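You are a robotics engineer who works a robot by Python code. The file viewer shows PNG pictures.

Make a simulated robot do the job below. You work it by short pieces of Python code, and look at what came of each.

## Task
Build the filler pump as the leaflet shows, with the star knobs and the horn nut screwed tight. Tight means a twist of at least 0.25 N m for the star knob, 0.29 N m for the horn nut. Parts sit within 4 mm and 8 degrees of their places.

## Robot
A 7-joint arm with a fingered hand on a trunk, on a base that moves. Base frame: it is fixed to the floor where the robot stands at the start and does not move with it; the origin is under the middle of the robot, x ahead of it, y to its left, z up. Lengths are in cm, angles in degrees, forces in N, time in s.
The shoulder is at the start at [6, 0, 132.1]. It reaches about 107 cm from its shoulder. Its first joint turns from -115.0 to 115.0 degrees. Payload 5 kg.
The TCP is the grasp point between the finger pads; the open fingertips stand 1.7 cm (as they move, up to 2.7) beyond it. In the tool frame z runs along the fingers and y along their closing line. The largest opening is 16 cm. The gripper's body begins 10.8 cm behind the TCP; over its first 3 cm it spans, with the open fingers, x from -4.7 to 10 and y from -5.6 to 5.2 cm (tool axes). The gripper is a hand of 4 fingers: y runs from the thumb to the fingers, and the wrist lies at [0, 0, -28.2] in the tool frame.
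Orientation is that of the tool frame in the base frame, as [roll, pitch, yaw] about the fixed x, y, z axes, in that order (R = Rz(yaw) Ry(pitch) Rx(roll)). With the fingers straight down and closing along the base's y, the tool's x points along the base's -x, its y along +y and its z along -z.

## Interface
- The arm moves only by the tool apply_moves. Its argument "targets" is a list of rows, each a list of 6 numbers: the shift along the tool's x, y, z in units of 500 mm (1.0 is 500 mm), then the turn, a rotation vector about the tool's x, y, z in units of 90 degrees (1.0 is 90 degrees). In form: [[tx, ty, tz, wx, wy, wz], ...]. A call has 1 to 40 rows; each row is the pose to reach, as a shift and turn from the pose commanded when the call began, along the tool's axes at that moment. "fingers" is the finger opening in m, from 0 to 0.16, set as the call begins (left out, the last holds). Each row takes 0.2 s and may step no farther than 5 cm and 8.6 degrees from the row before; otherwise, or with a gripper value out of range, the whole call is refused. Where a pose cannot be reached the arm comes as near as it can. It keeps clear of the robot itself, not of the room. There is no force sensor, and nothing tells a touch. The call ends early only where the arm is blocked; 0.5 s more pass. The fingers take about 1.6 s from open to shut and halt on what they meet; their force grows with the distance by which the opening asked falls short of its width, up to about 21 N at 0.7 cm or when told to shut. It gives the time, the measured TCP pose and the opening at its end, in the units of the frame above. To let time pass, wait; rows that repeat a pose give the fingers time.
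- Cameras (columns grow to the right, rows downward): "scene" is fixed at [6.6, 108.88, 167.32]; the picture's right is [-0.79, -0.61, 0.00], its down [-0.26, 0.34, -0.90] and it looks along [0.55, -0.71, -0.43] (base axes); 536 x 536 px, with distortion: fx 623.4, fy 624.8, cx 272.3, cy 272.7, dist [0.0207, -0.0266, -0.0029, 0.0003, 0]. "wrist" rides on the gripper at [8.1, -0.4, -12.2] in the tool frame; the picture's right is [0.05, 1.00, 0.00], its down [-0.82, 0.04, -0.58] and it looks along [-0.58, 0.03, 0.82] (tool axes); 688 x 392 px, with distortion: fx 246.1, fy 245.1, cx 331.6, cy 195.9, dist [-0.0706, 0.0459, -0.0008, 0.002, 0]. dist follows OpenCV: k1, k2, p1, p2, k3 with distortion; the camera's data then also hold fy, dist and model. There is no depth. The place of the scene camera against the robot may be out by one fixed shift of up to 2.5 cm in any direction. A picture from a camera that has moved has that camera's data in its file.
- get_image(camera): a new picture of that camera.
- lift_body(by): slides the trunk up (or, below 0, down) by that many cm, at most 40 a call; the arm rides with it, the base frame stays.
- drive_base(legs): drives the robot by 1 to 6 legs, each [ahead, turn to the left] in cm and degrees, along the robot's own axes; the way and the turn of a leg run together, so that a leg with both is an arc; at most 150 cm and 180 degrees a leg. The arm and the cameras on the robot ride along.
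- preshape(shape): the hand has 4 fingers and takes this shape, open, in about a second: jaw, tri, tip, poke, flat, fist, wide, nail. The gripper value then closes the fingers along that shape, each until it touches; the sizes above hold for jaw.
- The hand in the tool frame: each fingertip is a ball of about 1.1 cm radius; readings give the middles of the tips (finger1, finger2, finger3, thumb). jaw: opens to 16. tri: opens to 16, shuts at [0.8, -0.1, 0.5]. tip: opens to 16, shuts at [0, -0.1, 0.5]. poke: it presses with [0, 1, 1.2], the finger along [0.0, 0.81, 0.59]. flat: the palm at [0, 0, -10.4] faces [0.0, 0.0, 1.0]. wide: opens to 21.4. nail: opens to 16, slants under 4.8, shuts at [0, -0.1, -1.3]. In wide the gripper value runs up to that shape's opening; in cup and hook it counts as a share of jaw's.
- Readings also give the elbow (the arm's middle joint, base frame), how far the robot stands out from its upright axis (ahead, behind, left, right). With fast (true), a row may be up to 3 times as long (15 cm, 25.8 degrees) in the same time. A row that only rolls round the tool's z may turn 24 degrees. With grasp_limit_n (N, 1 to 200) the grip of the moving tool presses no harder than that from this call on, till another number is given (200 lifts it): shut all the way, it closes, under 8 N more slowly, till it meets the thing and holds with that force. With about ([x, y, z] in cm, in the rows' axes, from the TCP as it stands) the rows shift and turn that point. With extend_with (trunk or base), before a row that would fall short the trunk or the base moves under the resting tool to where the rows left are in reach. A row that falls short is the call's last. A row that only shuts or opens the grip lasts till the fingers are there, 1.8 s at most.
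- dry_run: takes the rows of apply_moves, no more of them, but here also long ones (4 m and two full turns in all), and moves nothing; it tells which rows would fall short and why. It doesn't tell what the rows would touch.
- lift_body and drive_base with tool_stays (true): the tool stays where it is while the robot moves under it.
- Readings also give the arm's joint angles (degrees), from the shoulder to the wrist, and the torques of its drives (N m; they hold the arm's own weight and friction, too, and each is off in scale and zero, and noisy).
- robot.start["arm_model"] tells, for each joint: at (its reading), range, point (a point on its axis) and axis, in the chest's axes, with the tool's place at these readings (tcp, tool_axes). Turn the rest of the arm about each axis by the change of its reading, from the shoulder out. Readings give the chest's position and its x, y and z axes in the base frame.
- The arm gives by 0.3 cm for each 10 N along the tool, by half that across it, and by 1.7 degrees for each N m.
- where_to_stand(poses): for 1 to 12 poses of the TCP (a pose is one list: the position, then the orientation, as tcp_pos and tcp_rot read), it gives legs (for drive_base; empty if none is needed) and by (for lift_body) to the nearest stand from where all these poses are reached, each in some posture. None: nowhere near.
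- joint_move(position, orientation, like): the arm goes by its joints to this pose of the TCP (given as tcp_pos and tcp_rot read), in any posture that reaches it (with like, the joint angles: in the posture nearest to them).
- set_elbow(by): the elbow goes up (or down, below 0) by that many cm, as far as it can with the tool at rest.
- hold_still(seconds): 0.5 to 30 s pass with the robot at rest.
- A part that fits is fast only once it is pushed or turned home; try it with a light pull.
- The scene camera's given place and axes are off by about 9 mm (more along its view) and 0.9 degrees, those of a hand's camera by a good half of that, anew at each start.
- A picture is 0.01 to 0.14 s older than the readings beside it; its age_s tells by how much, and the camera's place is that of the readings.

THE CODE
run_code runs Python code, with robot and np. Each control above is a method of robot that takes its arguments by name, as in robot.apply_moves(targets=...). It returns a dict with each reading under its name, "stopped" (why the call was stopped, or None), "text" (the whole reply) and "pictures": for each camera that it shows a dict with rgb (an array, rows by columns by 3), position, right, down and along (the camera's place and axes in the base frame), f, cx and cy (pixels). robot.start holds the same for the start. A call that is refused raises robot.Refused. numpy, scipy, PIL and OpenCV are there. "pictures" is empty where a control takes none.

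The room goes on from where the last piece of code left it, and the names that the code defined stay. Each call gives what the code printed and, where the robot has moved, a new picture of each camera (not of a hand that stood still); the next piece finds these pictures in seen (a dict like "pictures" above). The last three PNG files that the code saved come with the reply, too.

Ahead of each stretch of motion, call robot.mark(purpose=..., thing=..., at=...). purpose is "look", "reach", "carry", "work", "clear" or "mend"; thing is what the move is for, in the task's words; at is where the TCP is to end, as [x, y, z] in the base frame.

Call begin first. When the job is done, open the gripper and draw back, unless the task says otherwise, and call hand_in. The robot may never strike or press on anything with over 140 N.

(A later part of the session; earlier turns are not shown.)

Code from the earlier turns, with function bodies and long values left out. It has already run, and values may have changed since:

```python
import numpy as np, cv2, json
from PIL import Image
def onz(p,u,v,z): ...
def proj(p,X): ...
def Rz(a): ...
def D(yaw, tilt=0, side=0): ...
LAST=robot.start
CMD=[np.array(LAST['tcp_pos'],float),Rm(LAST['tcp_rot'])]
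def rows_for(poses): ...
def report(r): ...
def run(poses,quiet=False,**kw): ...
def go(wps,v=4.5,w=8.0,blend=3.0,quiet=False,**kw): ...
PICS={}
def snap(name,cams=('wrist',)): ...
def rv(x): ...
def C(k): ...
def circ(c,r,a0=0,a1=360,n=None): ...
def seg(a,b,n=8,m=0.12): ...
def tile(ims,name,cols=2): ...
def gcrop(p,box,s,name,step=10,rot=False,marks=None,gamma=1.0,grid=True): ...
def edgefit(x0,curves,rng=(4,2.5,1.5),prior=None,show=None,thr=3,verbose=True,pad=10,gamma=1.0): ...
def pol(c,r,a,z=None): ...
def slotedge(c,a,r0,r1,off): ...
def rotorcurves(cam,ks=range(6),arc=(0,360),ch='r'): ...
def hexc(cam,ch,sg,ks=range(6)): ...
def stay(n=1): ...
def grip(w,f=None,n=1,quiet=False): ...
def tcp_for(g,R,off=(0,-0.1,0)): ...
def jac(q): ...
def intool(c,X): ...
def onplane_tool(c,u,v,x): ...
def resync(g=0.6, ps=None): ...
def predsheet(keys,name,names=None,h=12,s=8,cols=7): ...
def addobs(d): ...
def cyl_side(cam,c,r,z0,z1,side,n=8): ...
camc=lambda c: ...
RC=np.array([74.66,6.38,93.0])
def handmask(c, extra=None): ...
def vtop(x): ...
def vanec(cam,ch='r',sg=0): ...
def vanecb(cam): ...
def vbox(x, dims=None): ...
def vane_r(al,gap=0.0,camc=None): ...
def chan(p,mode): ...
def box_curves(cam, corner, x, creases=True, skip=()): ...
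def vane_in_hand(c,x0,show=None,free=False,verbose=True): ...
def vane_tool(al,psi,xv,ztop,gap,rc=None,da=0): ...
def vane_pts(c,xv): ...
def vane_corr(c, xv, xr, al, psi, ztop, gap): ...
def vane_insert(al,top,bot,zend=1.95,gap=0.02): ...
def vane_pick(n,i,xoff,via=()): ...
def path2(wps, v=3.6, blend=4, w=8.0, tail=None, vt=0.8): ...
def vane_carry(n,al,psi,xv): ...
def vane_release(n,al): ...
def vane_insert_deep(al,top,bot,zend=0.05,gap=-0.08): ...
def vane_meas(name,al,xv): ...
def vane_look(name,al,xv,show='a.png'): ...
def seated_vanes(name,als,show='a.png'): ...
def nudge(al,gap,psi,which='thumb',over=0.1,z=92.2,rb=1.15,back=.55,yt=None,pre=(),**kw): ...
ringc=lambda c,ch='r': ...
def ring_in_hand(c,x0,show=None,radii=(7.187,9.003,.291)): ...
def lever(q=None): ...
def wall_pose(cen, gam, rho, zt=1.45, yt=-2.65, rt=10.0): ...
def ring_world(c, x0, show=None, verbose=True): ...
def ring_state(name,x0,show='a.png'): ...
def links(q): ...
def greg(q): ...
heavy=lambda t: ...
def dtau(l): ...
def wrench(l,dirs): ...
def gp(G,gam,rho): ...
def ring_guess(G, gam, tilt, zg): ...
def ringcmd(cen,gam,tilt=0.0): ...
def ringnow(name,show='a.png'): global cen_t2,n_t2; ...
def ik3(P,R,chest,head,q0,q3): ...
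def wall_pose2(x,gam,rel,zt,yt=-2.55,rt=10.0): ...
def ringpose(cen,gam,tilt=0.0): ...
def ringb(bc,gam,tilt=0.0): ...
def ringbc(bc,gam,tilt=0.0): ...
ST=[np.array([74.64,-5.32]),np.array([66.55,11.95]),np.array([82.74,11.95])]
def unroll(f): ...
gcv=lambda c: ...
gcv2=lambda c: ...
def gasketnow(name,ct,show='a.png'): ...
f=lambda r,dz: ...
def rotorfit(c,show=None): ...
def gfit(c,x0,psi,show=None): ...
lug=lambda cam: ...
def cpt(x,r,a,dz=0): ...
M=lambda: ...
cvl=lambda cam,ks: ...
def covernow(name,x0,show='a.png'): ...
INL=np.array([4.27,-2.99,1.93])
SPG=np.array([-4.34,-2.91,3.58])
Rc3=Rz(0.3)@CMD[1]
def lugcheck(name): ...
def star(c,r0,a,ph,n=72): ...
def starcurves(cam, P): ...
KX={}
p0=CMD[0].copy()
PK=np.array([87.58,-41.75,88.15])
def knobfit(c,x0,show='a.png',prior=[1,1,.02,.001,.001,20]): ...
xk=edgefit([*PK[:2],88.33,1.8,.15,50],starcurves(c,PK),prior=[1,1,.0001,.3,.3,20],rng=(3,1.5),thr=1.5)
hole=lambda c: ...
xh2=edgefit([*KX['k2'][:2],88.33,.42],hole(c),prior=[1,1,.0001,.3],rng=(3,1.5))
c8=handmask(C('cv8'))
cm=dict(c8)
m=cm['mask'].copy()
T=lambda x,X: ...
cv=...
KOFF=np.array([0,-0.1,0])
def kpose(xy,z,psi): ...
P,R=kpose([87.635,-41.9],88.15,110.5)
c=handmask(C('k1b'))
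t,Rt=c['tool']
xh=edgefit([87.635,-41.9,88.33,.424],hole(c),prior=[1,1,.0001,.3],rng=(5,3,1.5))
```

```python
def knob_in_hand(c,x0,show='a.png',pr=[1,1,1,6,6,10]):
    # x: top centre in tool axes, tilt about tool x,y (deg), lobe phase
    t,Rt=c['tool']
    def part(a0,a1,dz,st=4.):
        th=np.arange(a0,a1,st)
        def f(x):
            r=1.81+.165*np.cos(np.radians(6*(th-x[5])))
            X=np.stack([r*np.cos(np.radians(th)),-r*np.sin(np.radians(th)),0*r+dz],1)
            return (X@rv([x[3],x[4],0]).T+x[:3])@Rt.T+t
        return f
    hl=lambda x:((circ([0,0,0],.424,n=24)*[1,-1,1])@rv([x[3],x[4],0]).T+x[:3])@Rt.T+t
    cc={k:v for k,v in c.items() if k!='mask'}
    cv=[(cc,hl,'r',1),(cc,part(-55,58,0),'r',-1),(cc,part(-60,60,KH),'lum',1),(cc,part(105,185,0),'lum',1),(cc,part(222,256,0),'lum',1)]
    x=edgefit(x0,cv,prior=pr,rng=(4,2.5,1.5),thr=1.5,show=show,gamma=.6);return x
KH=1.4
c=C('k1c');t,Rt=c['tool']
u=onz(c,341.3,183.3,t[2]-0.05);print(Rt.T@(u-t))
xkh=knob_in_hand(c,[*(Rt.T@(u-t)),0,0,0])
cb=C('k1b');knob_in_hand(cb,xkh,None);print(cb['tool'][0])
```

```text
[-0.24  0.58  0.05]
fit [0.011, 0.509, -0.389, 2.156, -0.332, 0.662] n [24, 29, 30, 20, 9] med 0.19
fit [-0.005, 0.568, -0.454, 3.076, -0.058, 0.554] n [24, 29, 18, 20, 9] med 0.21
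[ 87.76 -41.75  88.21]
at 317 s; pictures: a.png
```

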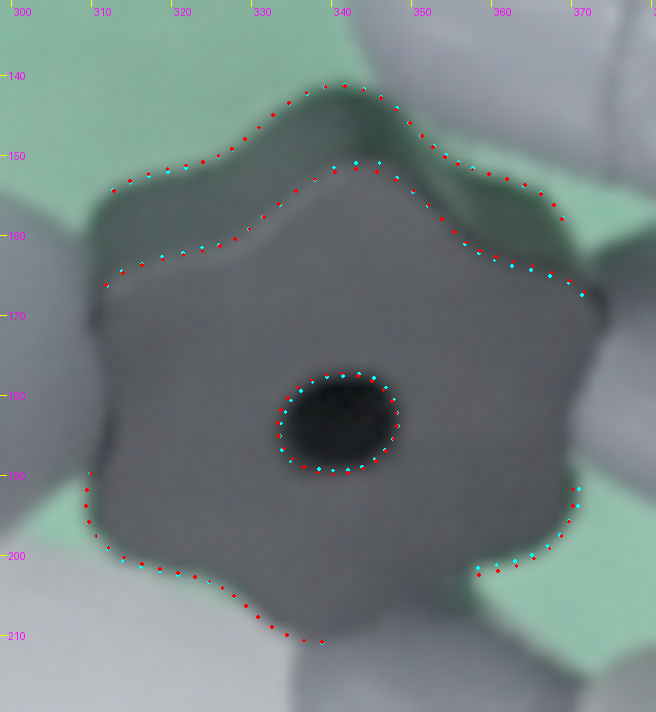

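```python
KOFF=np.array([-0.03,0.42,0])
ZH=95.97+0.7+2.55
P,R=kpose(ST[0],ZH,205)
robot.mark(purpose='carry',thing='star knob',at=P.tolist())
run(path2([(np.array([86,-37,98.5]),D(122)),(P+[0.5,-1.5,2.6],D(203)),(P+[0,0,0.9],R),(P,R)],v=4.0,w=8.2,blend=3.5,vt=0.45))
snap('k1d',('wrist','scene'));c=handmask(C('k1d'))
Image.fromarray(PICS['k1d']['rgb']).resize((1376,784),Image.BICUBIC).save('/tmp/b.png')
xkh=knob_in_hand(c,xkh);print(LAST['fingertips'],LAST["joints allow a turn about the tool's z of"])
```

```text
t 320.4 tcp [74.72 -5.63 99.2 ] rot [ 179.7   -0.2 -154.9] err [-0.07  0.08 -0.02] [0.19 0.31 0.1 ] w 2.3 stop None
   q [ -20.   23.  -12.   98.  -14.   70. -132.] tq [  0.84 -25.8   -0.62 -12.67  -0.25  -0.1   -0.01] chest [14.83, -11.8, 109.94]
fit [-0.002, 0.352, -0.361, 0.198, 0.708, 0.581] n [24, 29, 26, 20, 8] med 0.22
[[3.0, 1.5, 0.35], [0.02, 3.17, 0.64], [-2.94, 1.58, 0.35], [0.03, -2.51, 0.39]] [360.0, -50.0]
at 320 s; pictures: scene, wrist, b.png, a.png
```

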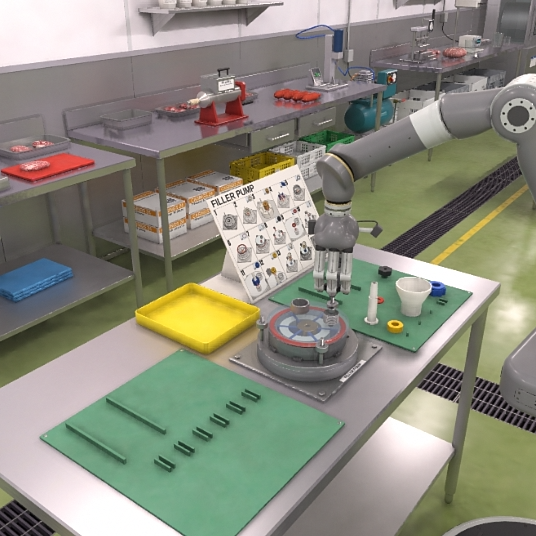

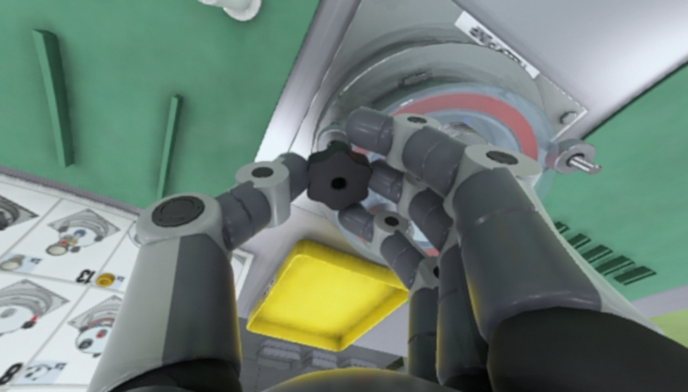

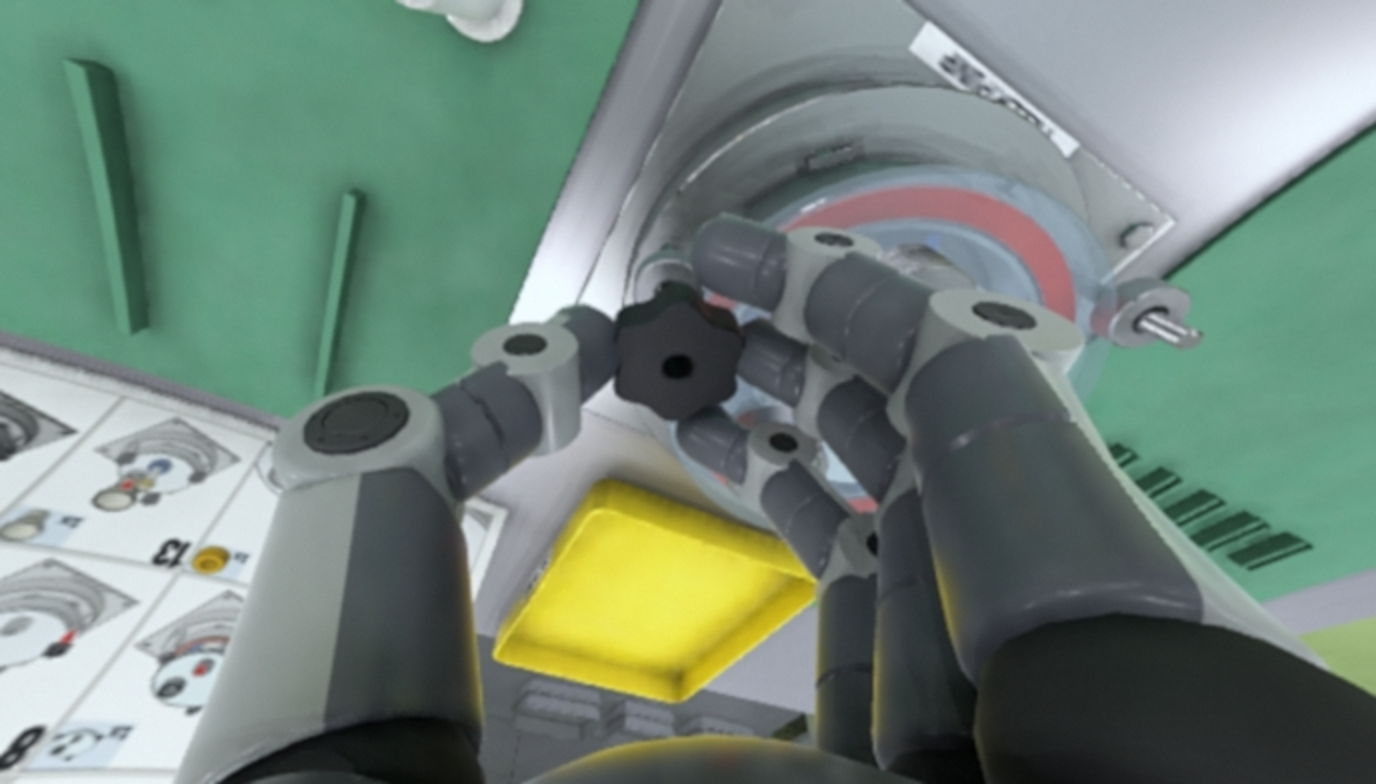

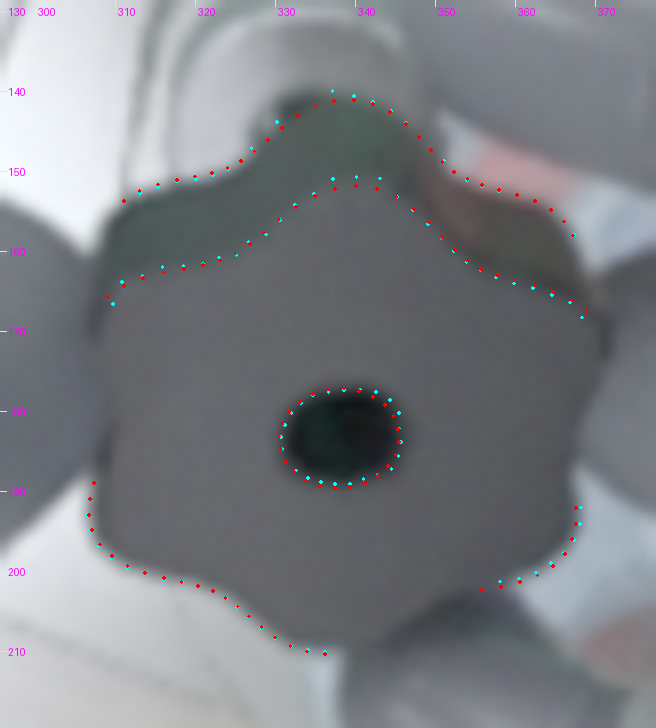

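```python
ZL=94.27
def pumpmarks():
    L=[circ([*s,95.97],.4,n=12) for s in ST]+[circ([*s,ZL],1.315,n=36) for s in ST]+[circ([*s,ZL-1.2],1.315,n=24) for s in ST]
    L+=[circ([74.72,5.16,93.03],r,n=120) for r in (7.6,8.8)]
    return L
t,Rt=c['tool'];hub=t+Rt@(xkh[:3]+rv([xkh[3],xkh[4],0])@[0,0,2.88]);print('hub',hub,'need',ST[0]-hub[:2])
M=[proj(c,m) for m in pumpmarks()]+[(proj(c,circ(hub,.85,n=24)),(0,255,0))]
tile([gcrop(c,(305,110,365,165),12,None,5,marks=M),gcrop(c,(545,130,610,185),11,None,5,marks=M),gcrop(c,(390,75,550,170),4.5,None,10,marks=M)],'a.png',2)
xg=edgefit([74.72,5.16,93.03],[(c,lambda x:circ(x,8.8,140,225),'rg',-1),(c,lambda x:circ(x,7.6,150,225),'rg',1)],prior=[1,1,.05],rng=(3,1.5))
```

```text
hub [74.5  -5.34 96.65] need [0.14 0.02]
fit [74.685, 5.66, 92.333] n [15, 12] med 0.35
at 320 s; pictures: a.png
```

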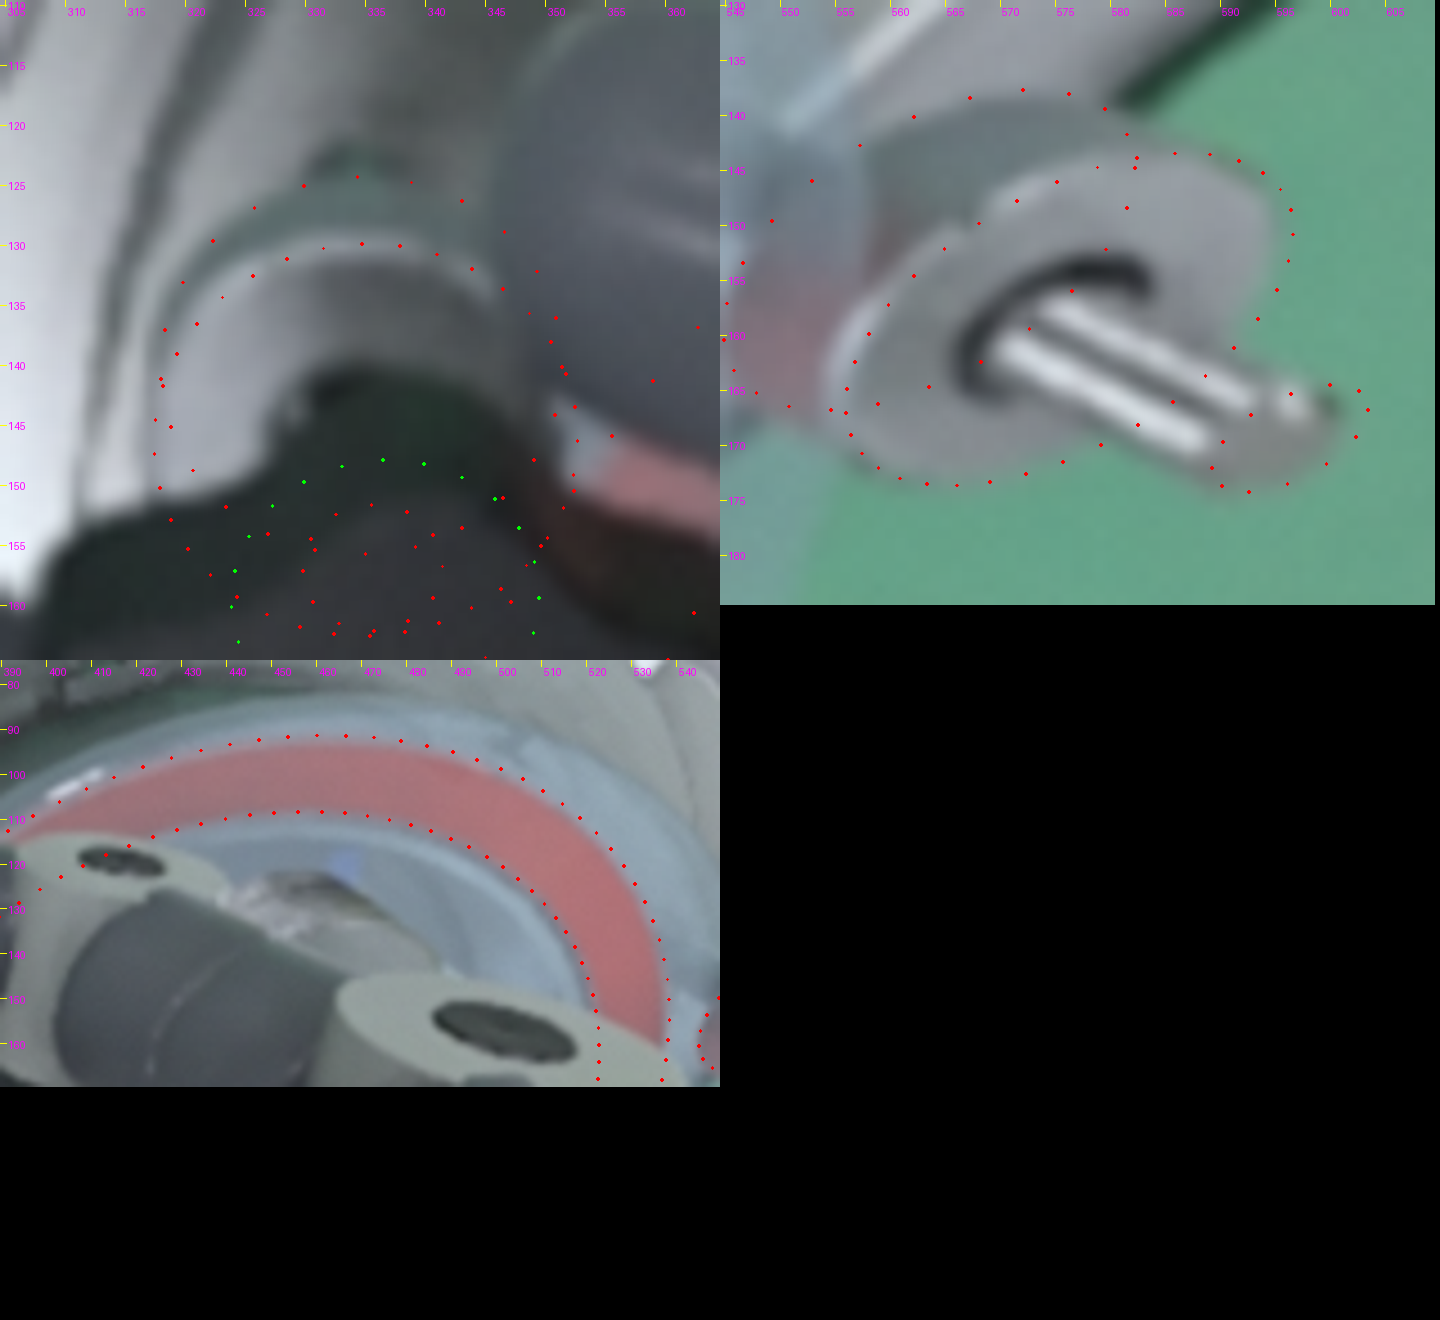

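```python
p0,R0=CMD[0].copy(),CMD[1].copy();dd=np.array([.17,-.05,0])
robot.mark(purpose='carry',thing='star knob',at=(p0+dd+[0,0,-1]).tolist())
run([(p0+dd+[0,0,-h],R0) for h in (.15,.45,.75,1.0)])
def knobstate(name,show='a.png'):
    global xkh
    snap(name,('wrist','scene'));c=handmask(C(name));t,Rt=c['tool']
    xkh=knob_in_hand(c,xkh,show);top=t+Rt@xkh[:3]
    print('  top',top,'hub z',(top[2]-2.88).round(2),'F',wrench(LAST,[[0,0,1,0,0,0]])[0].round(1),'dtau',dtau(LAST),LAST['fingertips']);return c
c=knobstate('k1e')
gcrop(PICS['k1e_s'],(300,260,370,330),10,'b.png',10)
```

```text
t 321.7 tcp [75.   -5.65 98.72] rot [ 180.    -0.1 -155. ] err [0.04 0.11 0.5 ] [-0.04  0.09  0.  ] w 2.47 stop None
   q [ -20.   24.  -11.   98.  -14.   69. -131.] tq [  0.73 -21.73  -0.44 -10.07  -0.34  -0.13  -0.03] chest [14.79, -11.8, 109.95]
fit [-0.007, 0.262, -0.465, -1.528, 2.072, 0.662] n [23, 28, 30, 20, 7] med 0.2
  top [74.85 -5.46 99.11] hub z 96.23 F [-7.4] dtau [ 0.18  3.65  0.26  2.79 -0.02 -0.12 -0.02] [[3.0, 1.5, 0.35], [0.03, 2.9, 0.75], [-2.94, 1.58, 0.35], [0.03, -2.51, 0.39]]
at 322 s; pictures: scene, wrist, a.png, b.png
```

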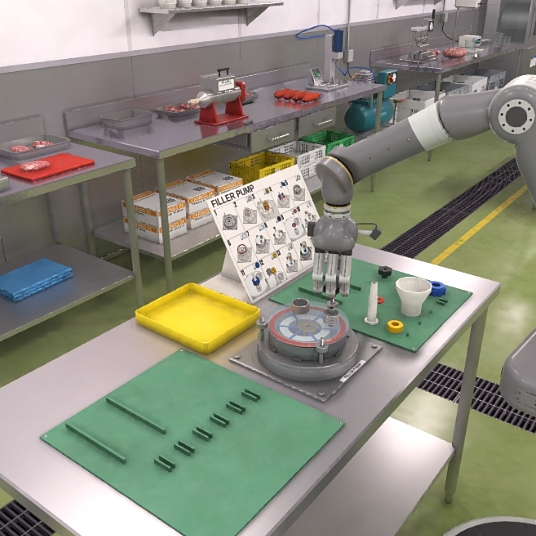

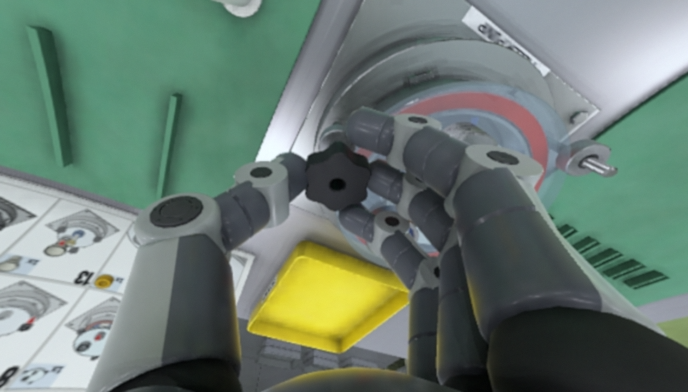

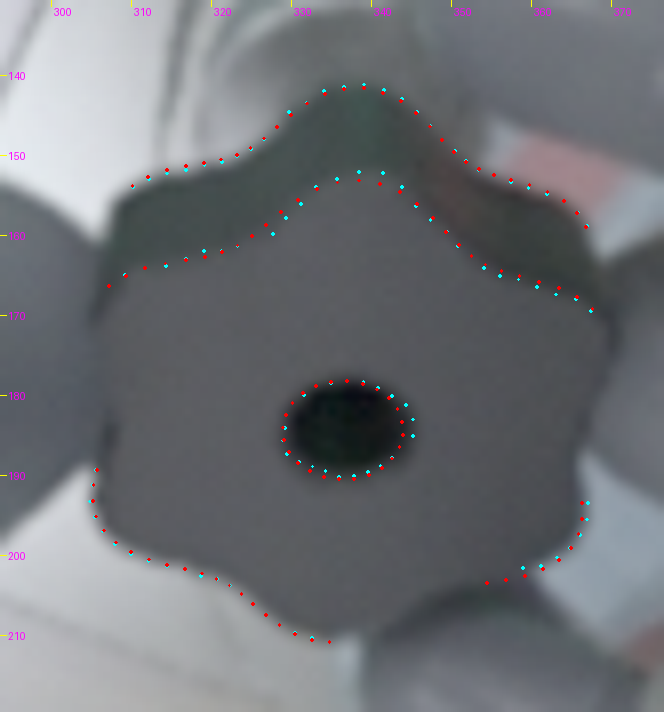

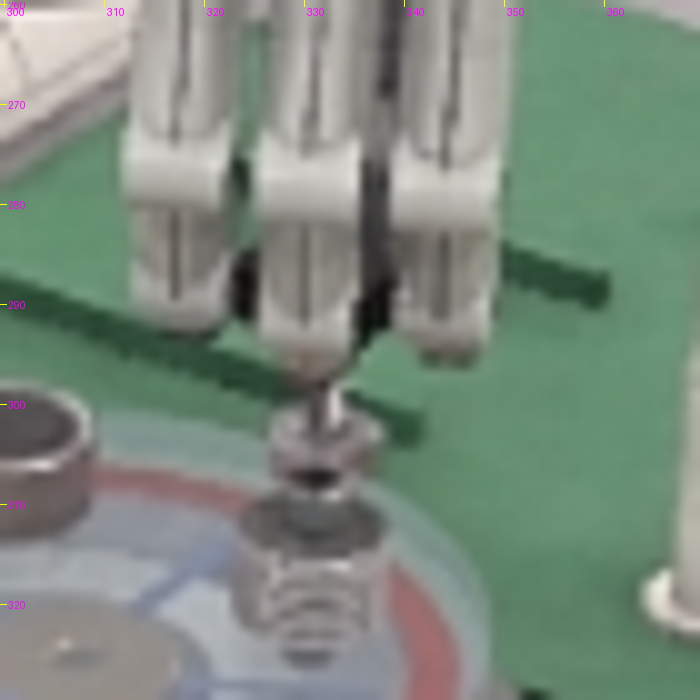

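```python
t,Rt=c['tool'];hub=t+Rt@(xkh[:3]+rv([xkh[3],xkh[4],0])@[0,0,2.88]);print('hub',hub)
M=[proj(c,m) for m in pumpmarks()]+[(proj(c,circ(hub,.85,n=24)),(0,255,0))]
tile([gcrop(c,(305,110,365,165),12,None,5,marks=M),gcrop(c,(555,130,625,185),11,None,5,marks=M)],'a.png',2)
for cam in (handmask(C('k1d')),c):
    cc={k:v for k,v in cam.items() if k!='mask'}
    print(edgefit([*ST[0],ZL],[(cc,lambda x:circ(x,1.29,185,300),'lum',-1)],prior=[.3,.3,.001],rng=(2.5,1.5),thr=1.5))
    print(edgefit([*ST[1],ZL],[(cc,lambda x:circ(x,1.315,-30,60),'rg',-1),(cc,lambda x:circ(x,1.315,130,200),'rg',-1)],prior=[.3,.3,.001],rng=(3,1.5),thr=1.5))
```

```text
hub [74.72 -5.44 96.23]
fit [74.549, -5.386, 94.27] n [23] med 0.2
[74.55 -5.39 94.27]
fit [66.593, 11.855, 94.27] n [15, 14] med 0.1
[66.59 11.85 94.27]
fit [74.618, -5.444, 94.27] n [18] med 0.06
[74.62 -5.44 94.27]
fit [66.608, 12.011, 94.27] n [14, 14] med 0.17
[66.61 12.01 94.27]
at 322 s; pictures: a.png
```

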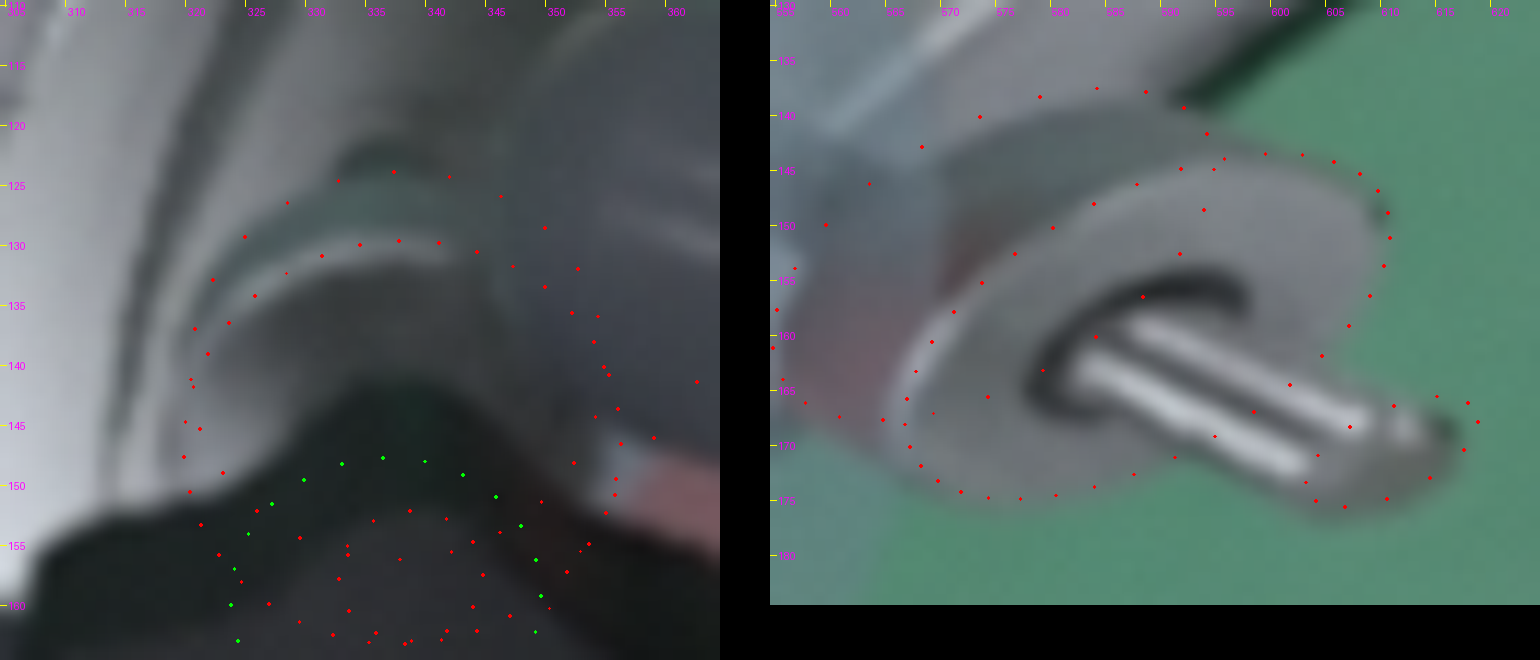

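```python
KOFF=np.array([0,0.28,0]);AX=np.array([74.69,-5.47]);PSI=205.
def turn(psi1,z1,step=15,ax=None,**kw):
    global PSI
    ax=AX if ax is None else ax
    z0=CMD[0][2];n=max(1,int(np.ceil(abs(psi1-PSI)/step)))
    ps=[kpose(ax,z0+(z1-z0)*k/n,PSI+(psi1-PSI)*k/n) for k in range(1,n+1)]
    r=run(ps,**kw);PSI=psi1;return r
ps=[kpose(AX,98.3,205-15*k) for k in range(1,4)]
try: print(robot.dry_run(targets=rows_for(ps))['text'])
except Exception as e: print(e)
robot.mark(purpose='work',thing='star knob',at=[*ST[0],98.3])
run([kpose(AX,98.35,203)],quiet=True);PSI=203
try: turn(85,98.3,15)
except robot.Refused as e: print('refused',e)
c=knobstate('k1f')
```

```text
every row is in reach
fingertips at the last pose, as now bent (base frame): [[72.2, -3.2, 97.9], [75.5, -2.9, 97.6], [77.8, -5.2, 97.9], [73.6, -8.0, 97.9]]
t 324.5 tcp [74.43 -5.33 98.41] rot [179.9   0.1  84.9] err [0.02 0.12 0.11] [-0.11 -0.09 -0.1 ] w 2.34 stop None
   q [-41.  27. -38. 100.  -0.  70. -22.] tq [  1.27 -23.96  -4.34 -10.75  -0.83   0.22   0.01] chest [14.86, -11.78, 109.98]
fit [-0.049, 0.269, -0.328, -1.549, 6.363, 0.852] n [24, 23, 30, 19, 9] med 0.22
  top [74.63 -5.39 98.69] hub z 95.81 F [-2.7] dtau [ 0.72  0.35 -0.65  1.49 -0.46  0.35  0.02] [[3.0, 1.54, 0.42], [-0.05, 2.94, 0.71], [-2.97, 1.67, 0.35], [-0.05, -2.52, 0.37]]
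at 325 s; pictures: scene, wrist, a.png
```

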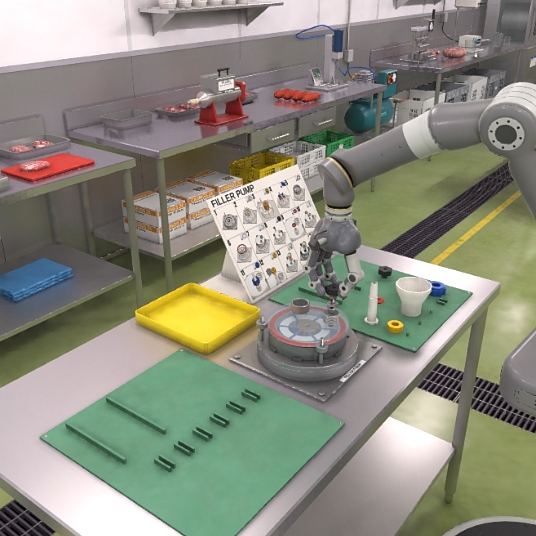

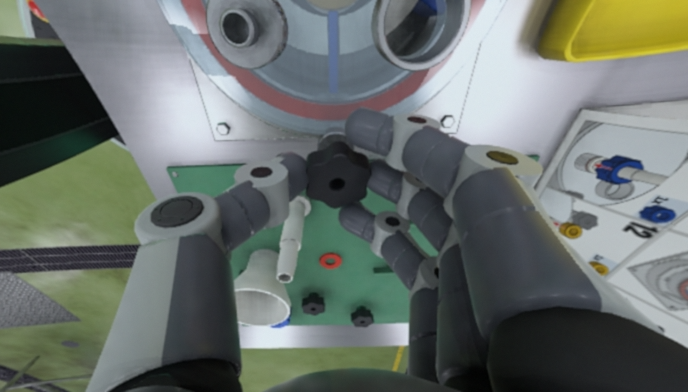

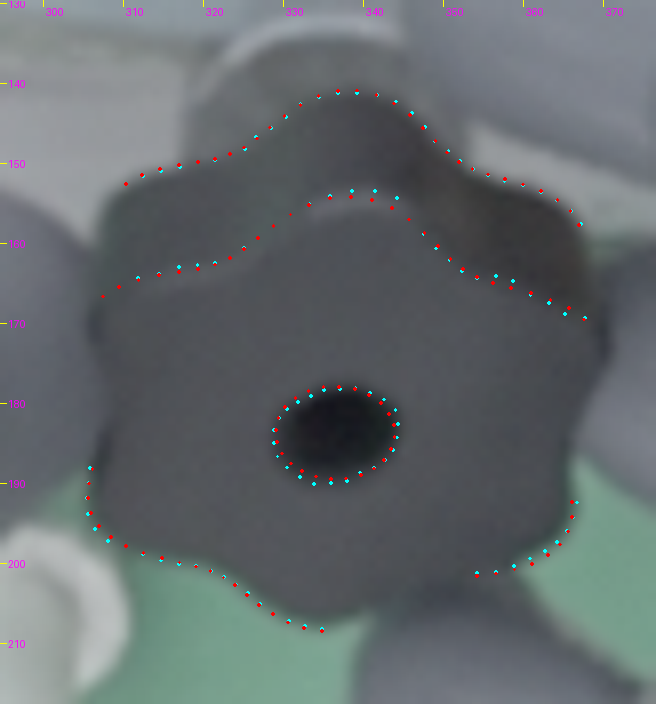

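```python
t,Rt=c['tool'];hub=t+Rt@(xkh[:3]+rv([xkh[3],xkh[4],0])@[0,0,2.88]);print('hub',hub)
CC=np.array([74.66,5.15,ZL])
M=[proj(c,m) for m in pumpmarks()+[circ(CC+INL,2.197),circ(CC+INL,1.787),circ(CC+SPG,.52,n=16),circ(CC+SPG*[1,1,0]+[0,0,2.3],1.72)]]+[(proj(c,circ(hub,.85,n=24)),(0,255,0))]
cs=C('k1f_s')
tile([gcrop(c,(305,115,365,170),12,None,5,marks=M),gcrop(c,(200,0,480,130),2.6,None,20,marks=M),gcrop(cs,(310,275,355,320),16,None,5,marks=[proj(cs,np.array([[*ST[0],z] for z in (94.27,95.97)])),(proj(cs,[hub,t+Rt@xkh[:3]]),(0,255,0))]),gcrop(C('k1e_s'),(310,275,355,320),16,None,5,marks=[proj(cs,np.array([[*ST[0],z] for z in (94.27,95.97)]))])],'a.png',2)
cc={k:v for k,v in c.items() if k!='mask'}
print(edgefit([*ST[0],ZL],[(cc,lambda x:circ(x,1.29,60,140),'lum',-1)],prior=[.3,.3,.001],rng=(2.5,1.5),thr=1.5))
print(edgefit([74.72,5.16,93.03],[(c,lambda x:circ(x,8.8,200,260),'rg',-1),(c,lambda x:circ(x,8.8,285,335),'rg',-1),(c,lambda x:circ(x,7.6,215,320),'rg',1)],prior=[1,1,.001],rng=(3,1.5)))
```

```text
hub [74.75 -5.09 95.83]
fit [74.667, -5.206, 94.27] n [16] med 0.08
[74.67 -5.21 94.27]
fit [74.833, 5.168, 93.03] n [12, 7, 17] med 0.52
[74.83  5.17 93.03]
at 325 s; pictures: a.png
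```

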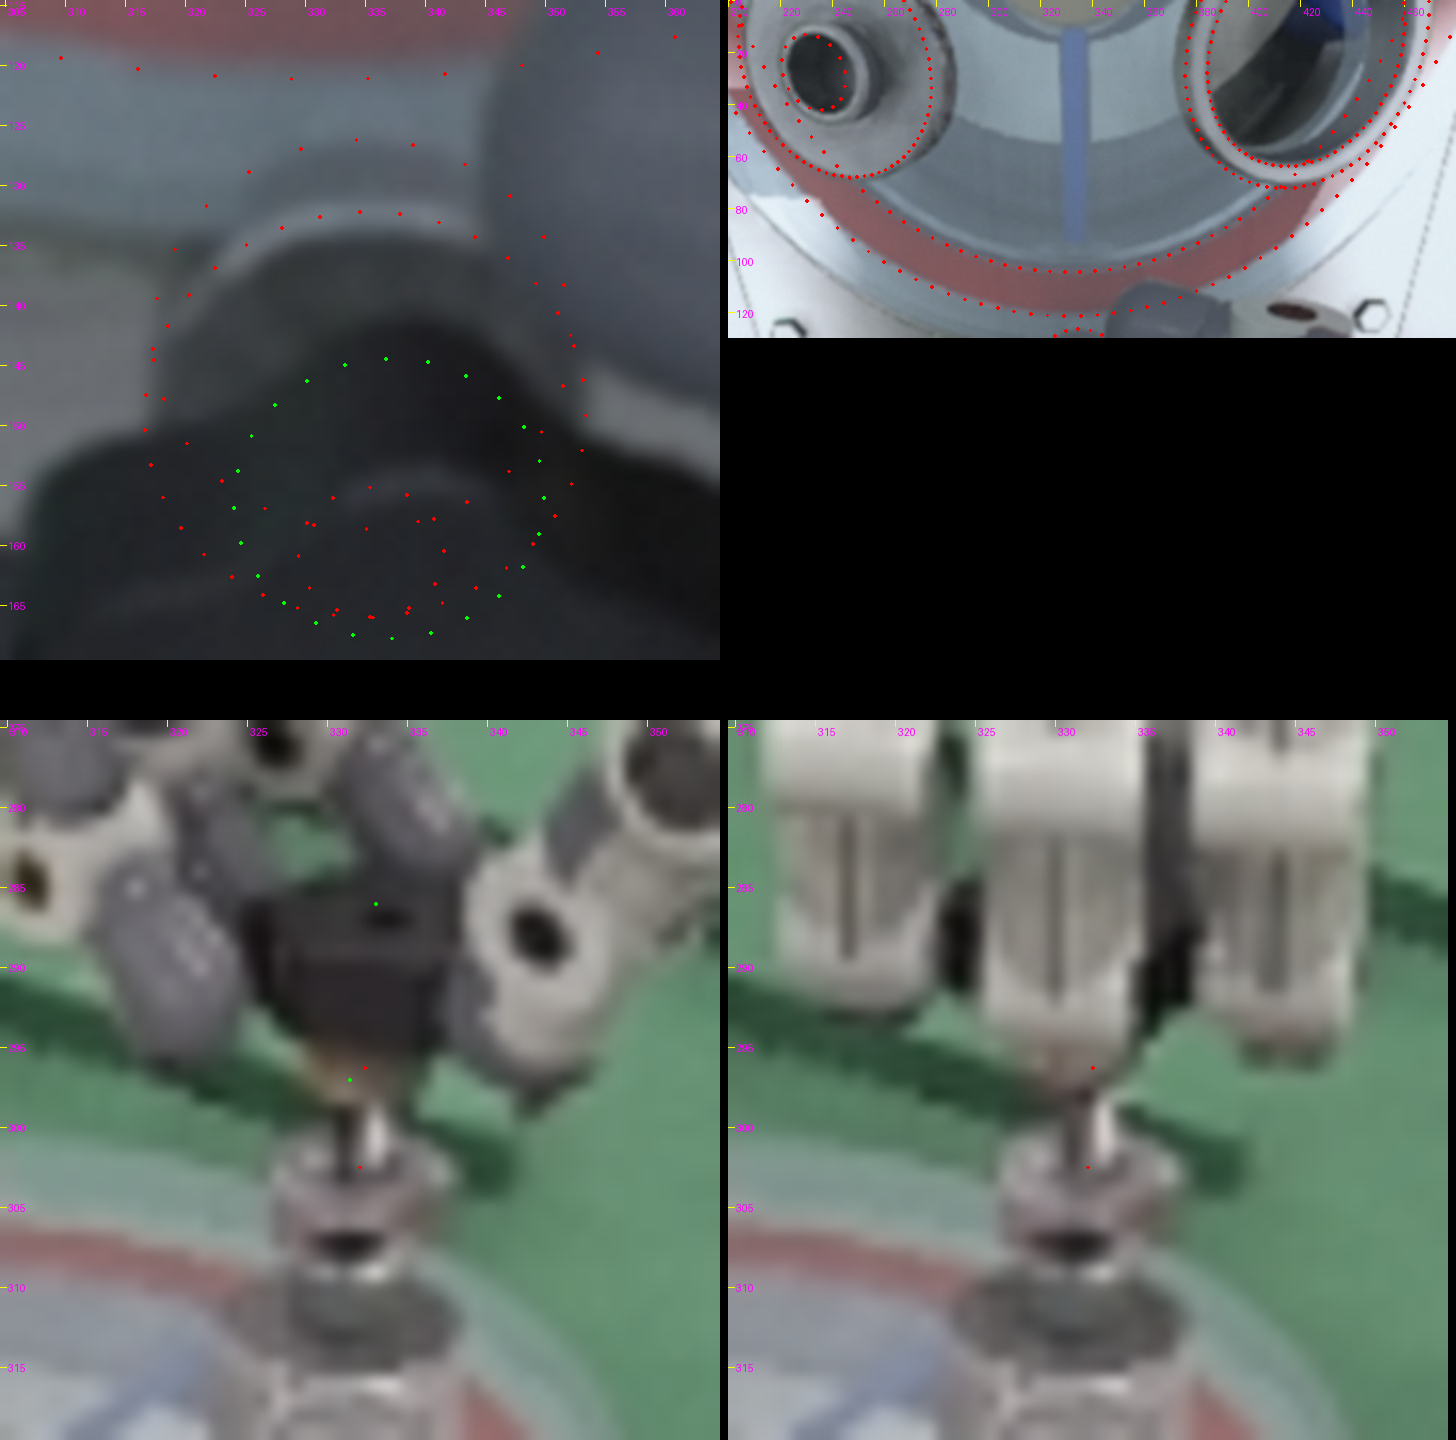

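```python
AX=AX+[0.09,0.15]
turn(-35,98.1,15)
c=knobstate('k1g')
def sceneknob(name,s,file='b.png'):
    cs=C(name+'_s');u,v=proj(cs,np.array([*s,96.5]))[0]
    return gcrop(cs,(u-22,v-22,u+22,v+22),16,file,5,marks=[proj(cs,np.array([[*s,z] for z in (94.27,95.97,97.15,98.85)]))])
sceneknob('k1g',ST[0]);
```

```text
Traceback (most recent call last):
  File "code152", line 2, in <module>
    turn(-35,98.1,15)
    ~~~~^^^^^^^^^^^^^
  File "code150", line 7, in turn
    r=run(ps,**kw);PSI=psi1;return r
  File "code5", line 79, in run
    r=log(robot.apply_moves(targets=rows_for(ch),**kw))
          ~~~~~~~~~~~~~~~~~^^^^^^^^^^^^^^^^^^^^^^^^^^^
Refused: row 1 steps farther than a row can; nothing moved
at 325 s; pictures: scene, wrist
```

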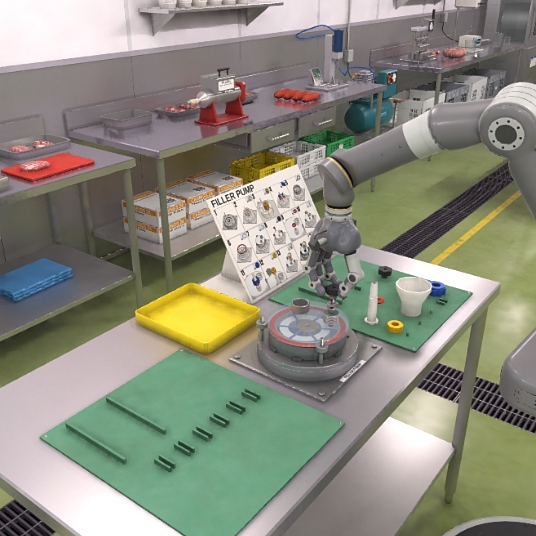

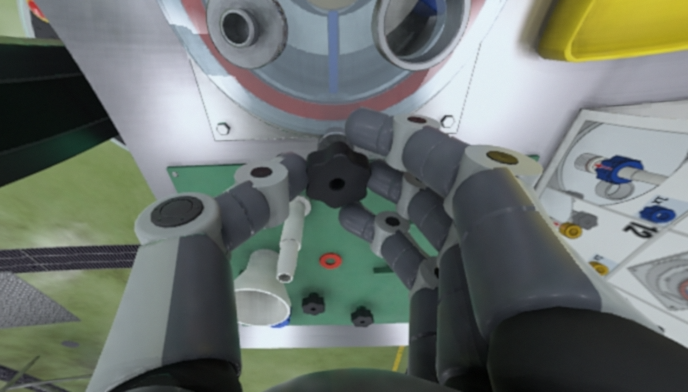

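```python
def turn(psi1,z1,step=15,**kw):
    global PSI
    z0=CMD[0][2];sg=np.sign(psi1-PSI);tot=abs(psi1-PSI)
    if tot<=8.3: A=[tot]
    elif tot<=16.6: A=[tot/2,tot]
    else:
        n=max(1,int(np.ceil((tot-14)/step)));A=list(7+np.arange(n+1)*(tot-14)/n)+[tot]
    ps=[kpose(AX,z0+(z1-z0)*a/tot,PSI+sg*a) for a in A]
    r=run(ps,**kw);PSI=psi1;return r
turn(-35,98.1,15)
c=knobstate('k1g')
def sceneknob(name,s,file='b.png'):
    cs=C(name+'_s');u,v=proj(cs,np.array([*s,96.5]))[0]
    return gcrop(cs,(u-22,v-22,u+22,v+22),16,file,5,marks=[proj(cs,np.array([[*s,z] for z in (94.27,95.97,97.15,98.85)]))])
sceneknob('k1g',ST[0]);
```

```text
t 326.9 tcp [74.89 -4.97 98.2 ] rot [-180.    -0.2  -34.7] err [-0.05  0.12  0.1 ] [-0.11 -0.16  0.3 ] w 2.36 stop None
   q [-60.  42. -68.  99.  19.  81.  77.] tq [ -0.71 -23.15  -8.24 -10.26   0.07   0.27  -0.02] chest [14.83, -11.77, 110.05]
fit [-0.054, 0.305, -0.317, -0.501, 4.879, 0.357] n [24, 25, 29, 20, 9] med 0.19
  top [74.68 -5.21 98.43] hub z 95.55 F [2.7] dtau [-1.26 -2.14 -0.17 -0.56  0.52  0.42 -0.01] [[3.0, 1.39, 0.46], [-0.05, 2.94, 0.71], [-2.95, 1.49, 0.39], [-0.05, -2.52, 0.37]]
at 327 s; pictures: scene, wrist, a.png, b.png
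```

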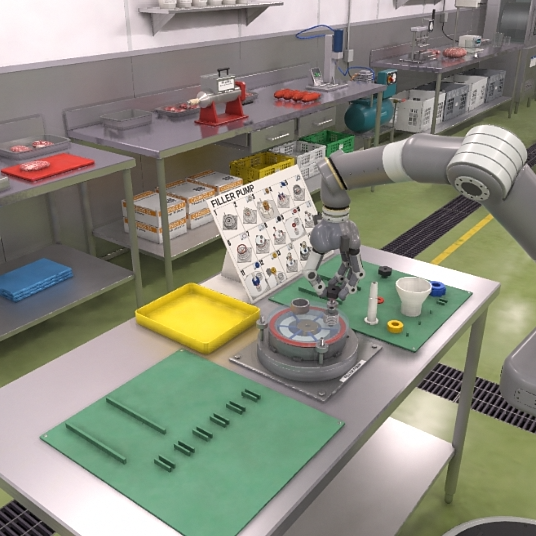

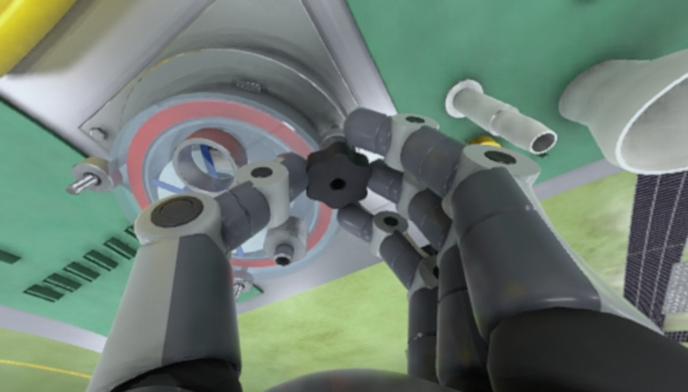

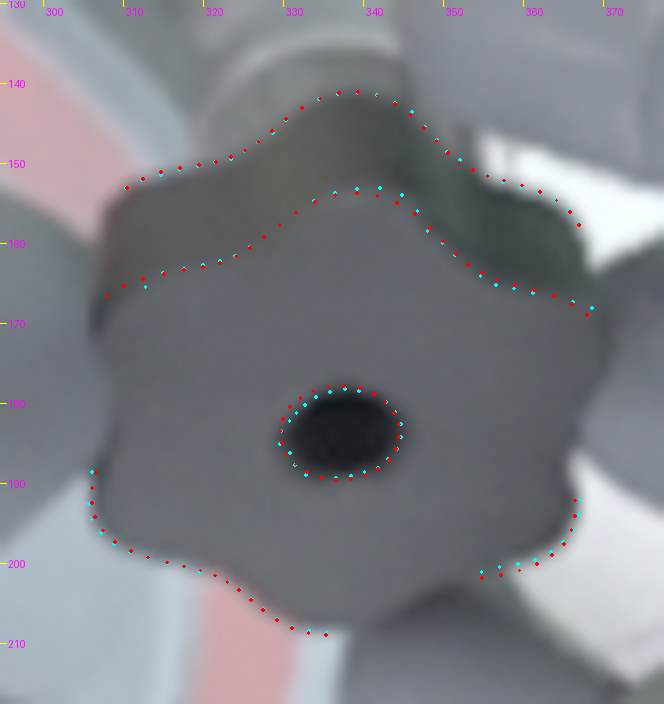

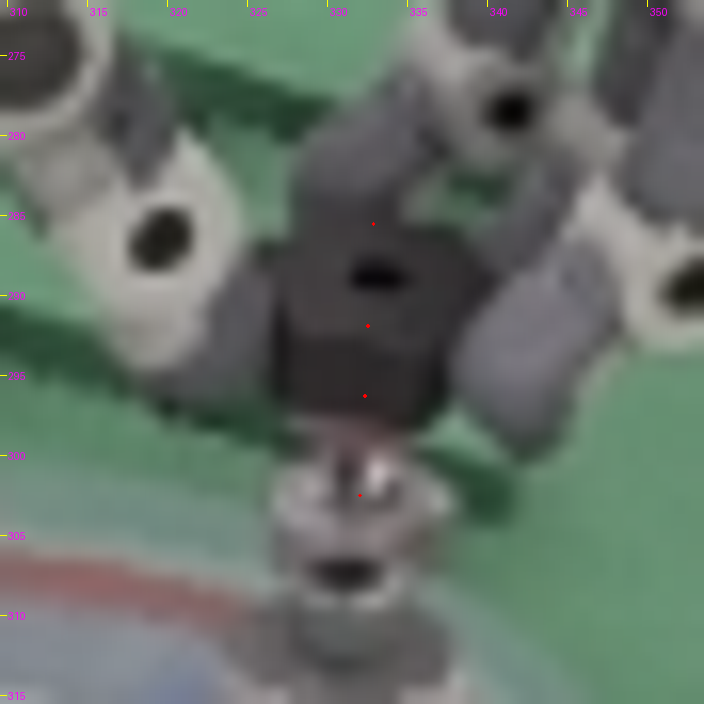

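```python
ca=C('k1a');cc={k:v for k,v in ca.items() if k!='mask'}
def part(a0,a1,st=4.):
    th=np.arange(a0,a1,st)
    def f(x):
        r=1.81+.165*np.cos(np.radians(6*(th-50.5)));return np.array([87.635,-41.9,88.33-x[0]])+np.stack([r*np.cos(np.radians(th)),r*np.sin(np.radians(th)),0*r],1)
    return f
print('star thickness',edgefit([1.4],[(cc,part(50,170),'lum',1)],prior=[1],rng=(3,1.5),thr=1.5))
run([kpose(AX,97.95,PSI),kpose(AX,97.78,PSI)])
c=knobstate('k1h');sceneknob('k1h',ST[0]);
```

```text
fit [1.512] n [30] med 0.1
star thickness [1.51]
t 327.6 tcp [74.99 -5.04 97.87] rot [-179.9   -0.3  -34.5] err [0.05 0.05 0.09] [-0.09 -0.3   0.5 ] w 2.36 stop None
   q [-60.  43. -68.  99.  19.  81.  77.] tq [  0.27 -23.09  -8.01 -10.18  -0.05   0.05  -0.04] chest [14.83, -11.77, 110.05]
fit [-0.055, 0.298, -0.314, -0.471, 4.068, 0.482] n [24, 25, 28, 20, 8] med 0.17
  top [74.75 -5.28 98.12] hub z 95.24 F [2.3] dtau [-0.28 -1.97  0.07 -0.55  0.4   0.19 -0.03] [[3.0, 1.39, 0.46], [-0.05, 2.94, 0.71], [-2.95, 1.49, 0.39], [-0.05, -2.52, 0.37]]
at 328 s; pictures: scene, wrist, a.png, b.png
```

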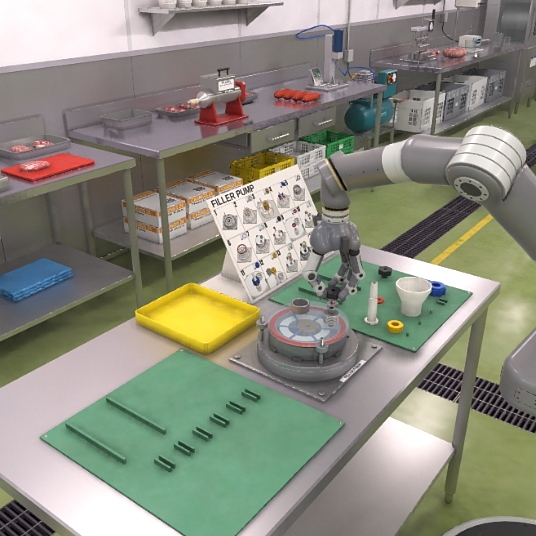

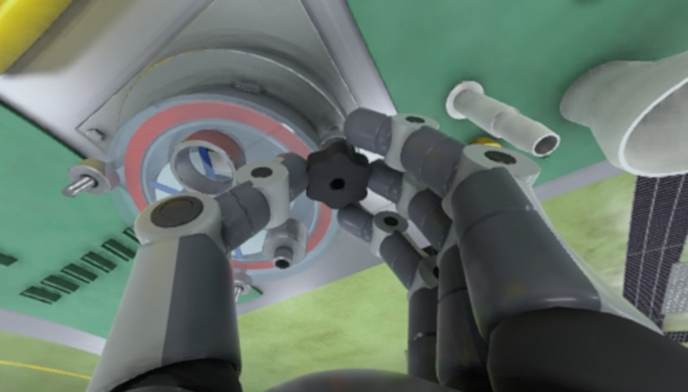

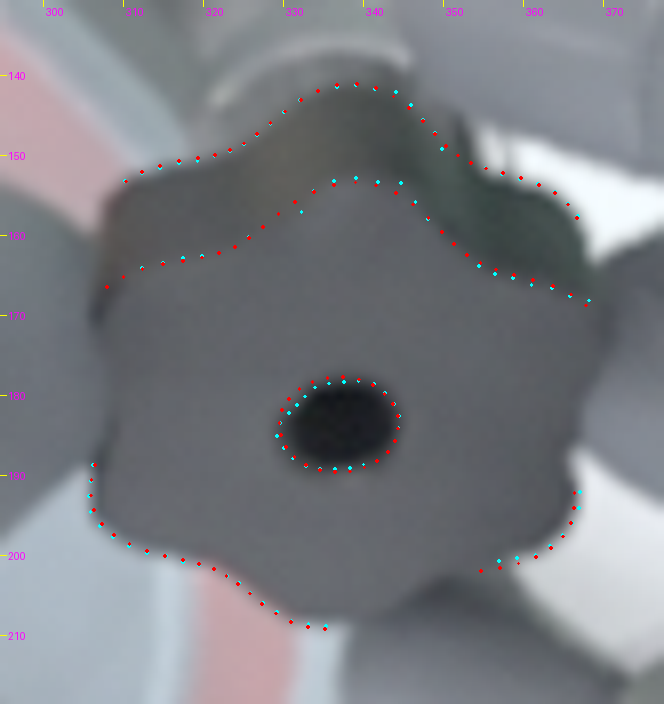

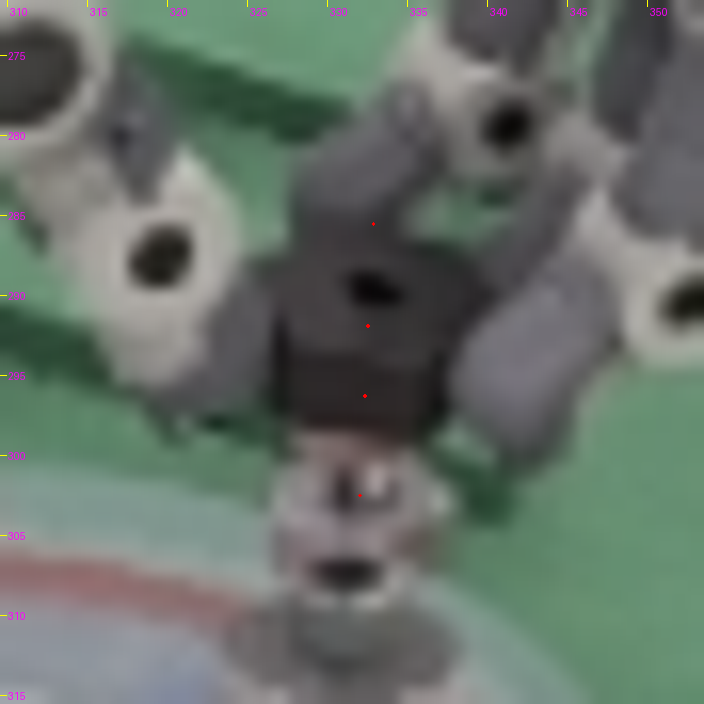

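```python
KH=1.51
run([kpose(AX,97.6,PSI),kpose(AX,97.42,PSI)])
c=knobstate('k1i');sceneknob('k1i',ST[0]);
```

```text
t 328.2 tcp [74.98 -5.18 97.53] rot [-179.9   -0.3  -34.5] err [ 0.04 -0.09  0.11] [-0.09 -0.3   0.5 ] w 2.4 stop None
   q [-60.  43. -68.  99.  20.  81.  77.] tq [  0.1  -22.08  -6.96  -9.4   -0.21   0.42  -0.01] chest [14.81, -11.77, 110.06]
fit [-0.106, 0.292, -0.269, 0.107, 2.836, -0.012] n [24, 26, 26, 20, 8] med 0.25
  top [74.67 -5.37 97.75] hub z 94.87 F [-0.7] dtau [-0.45 -0.87  1.16  0.15  0.25  0.57 -0.  ] [[3.0, 1.39, 0.46], [-0.05, 2.94, 0.71], [-2.95, 1.49, 0.39], [-0.05, -2.52, 0.37]]
at 328 s; pictures: scene, wrist, a.png, b.png
```

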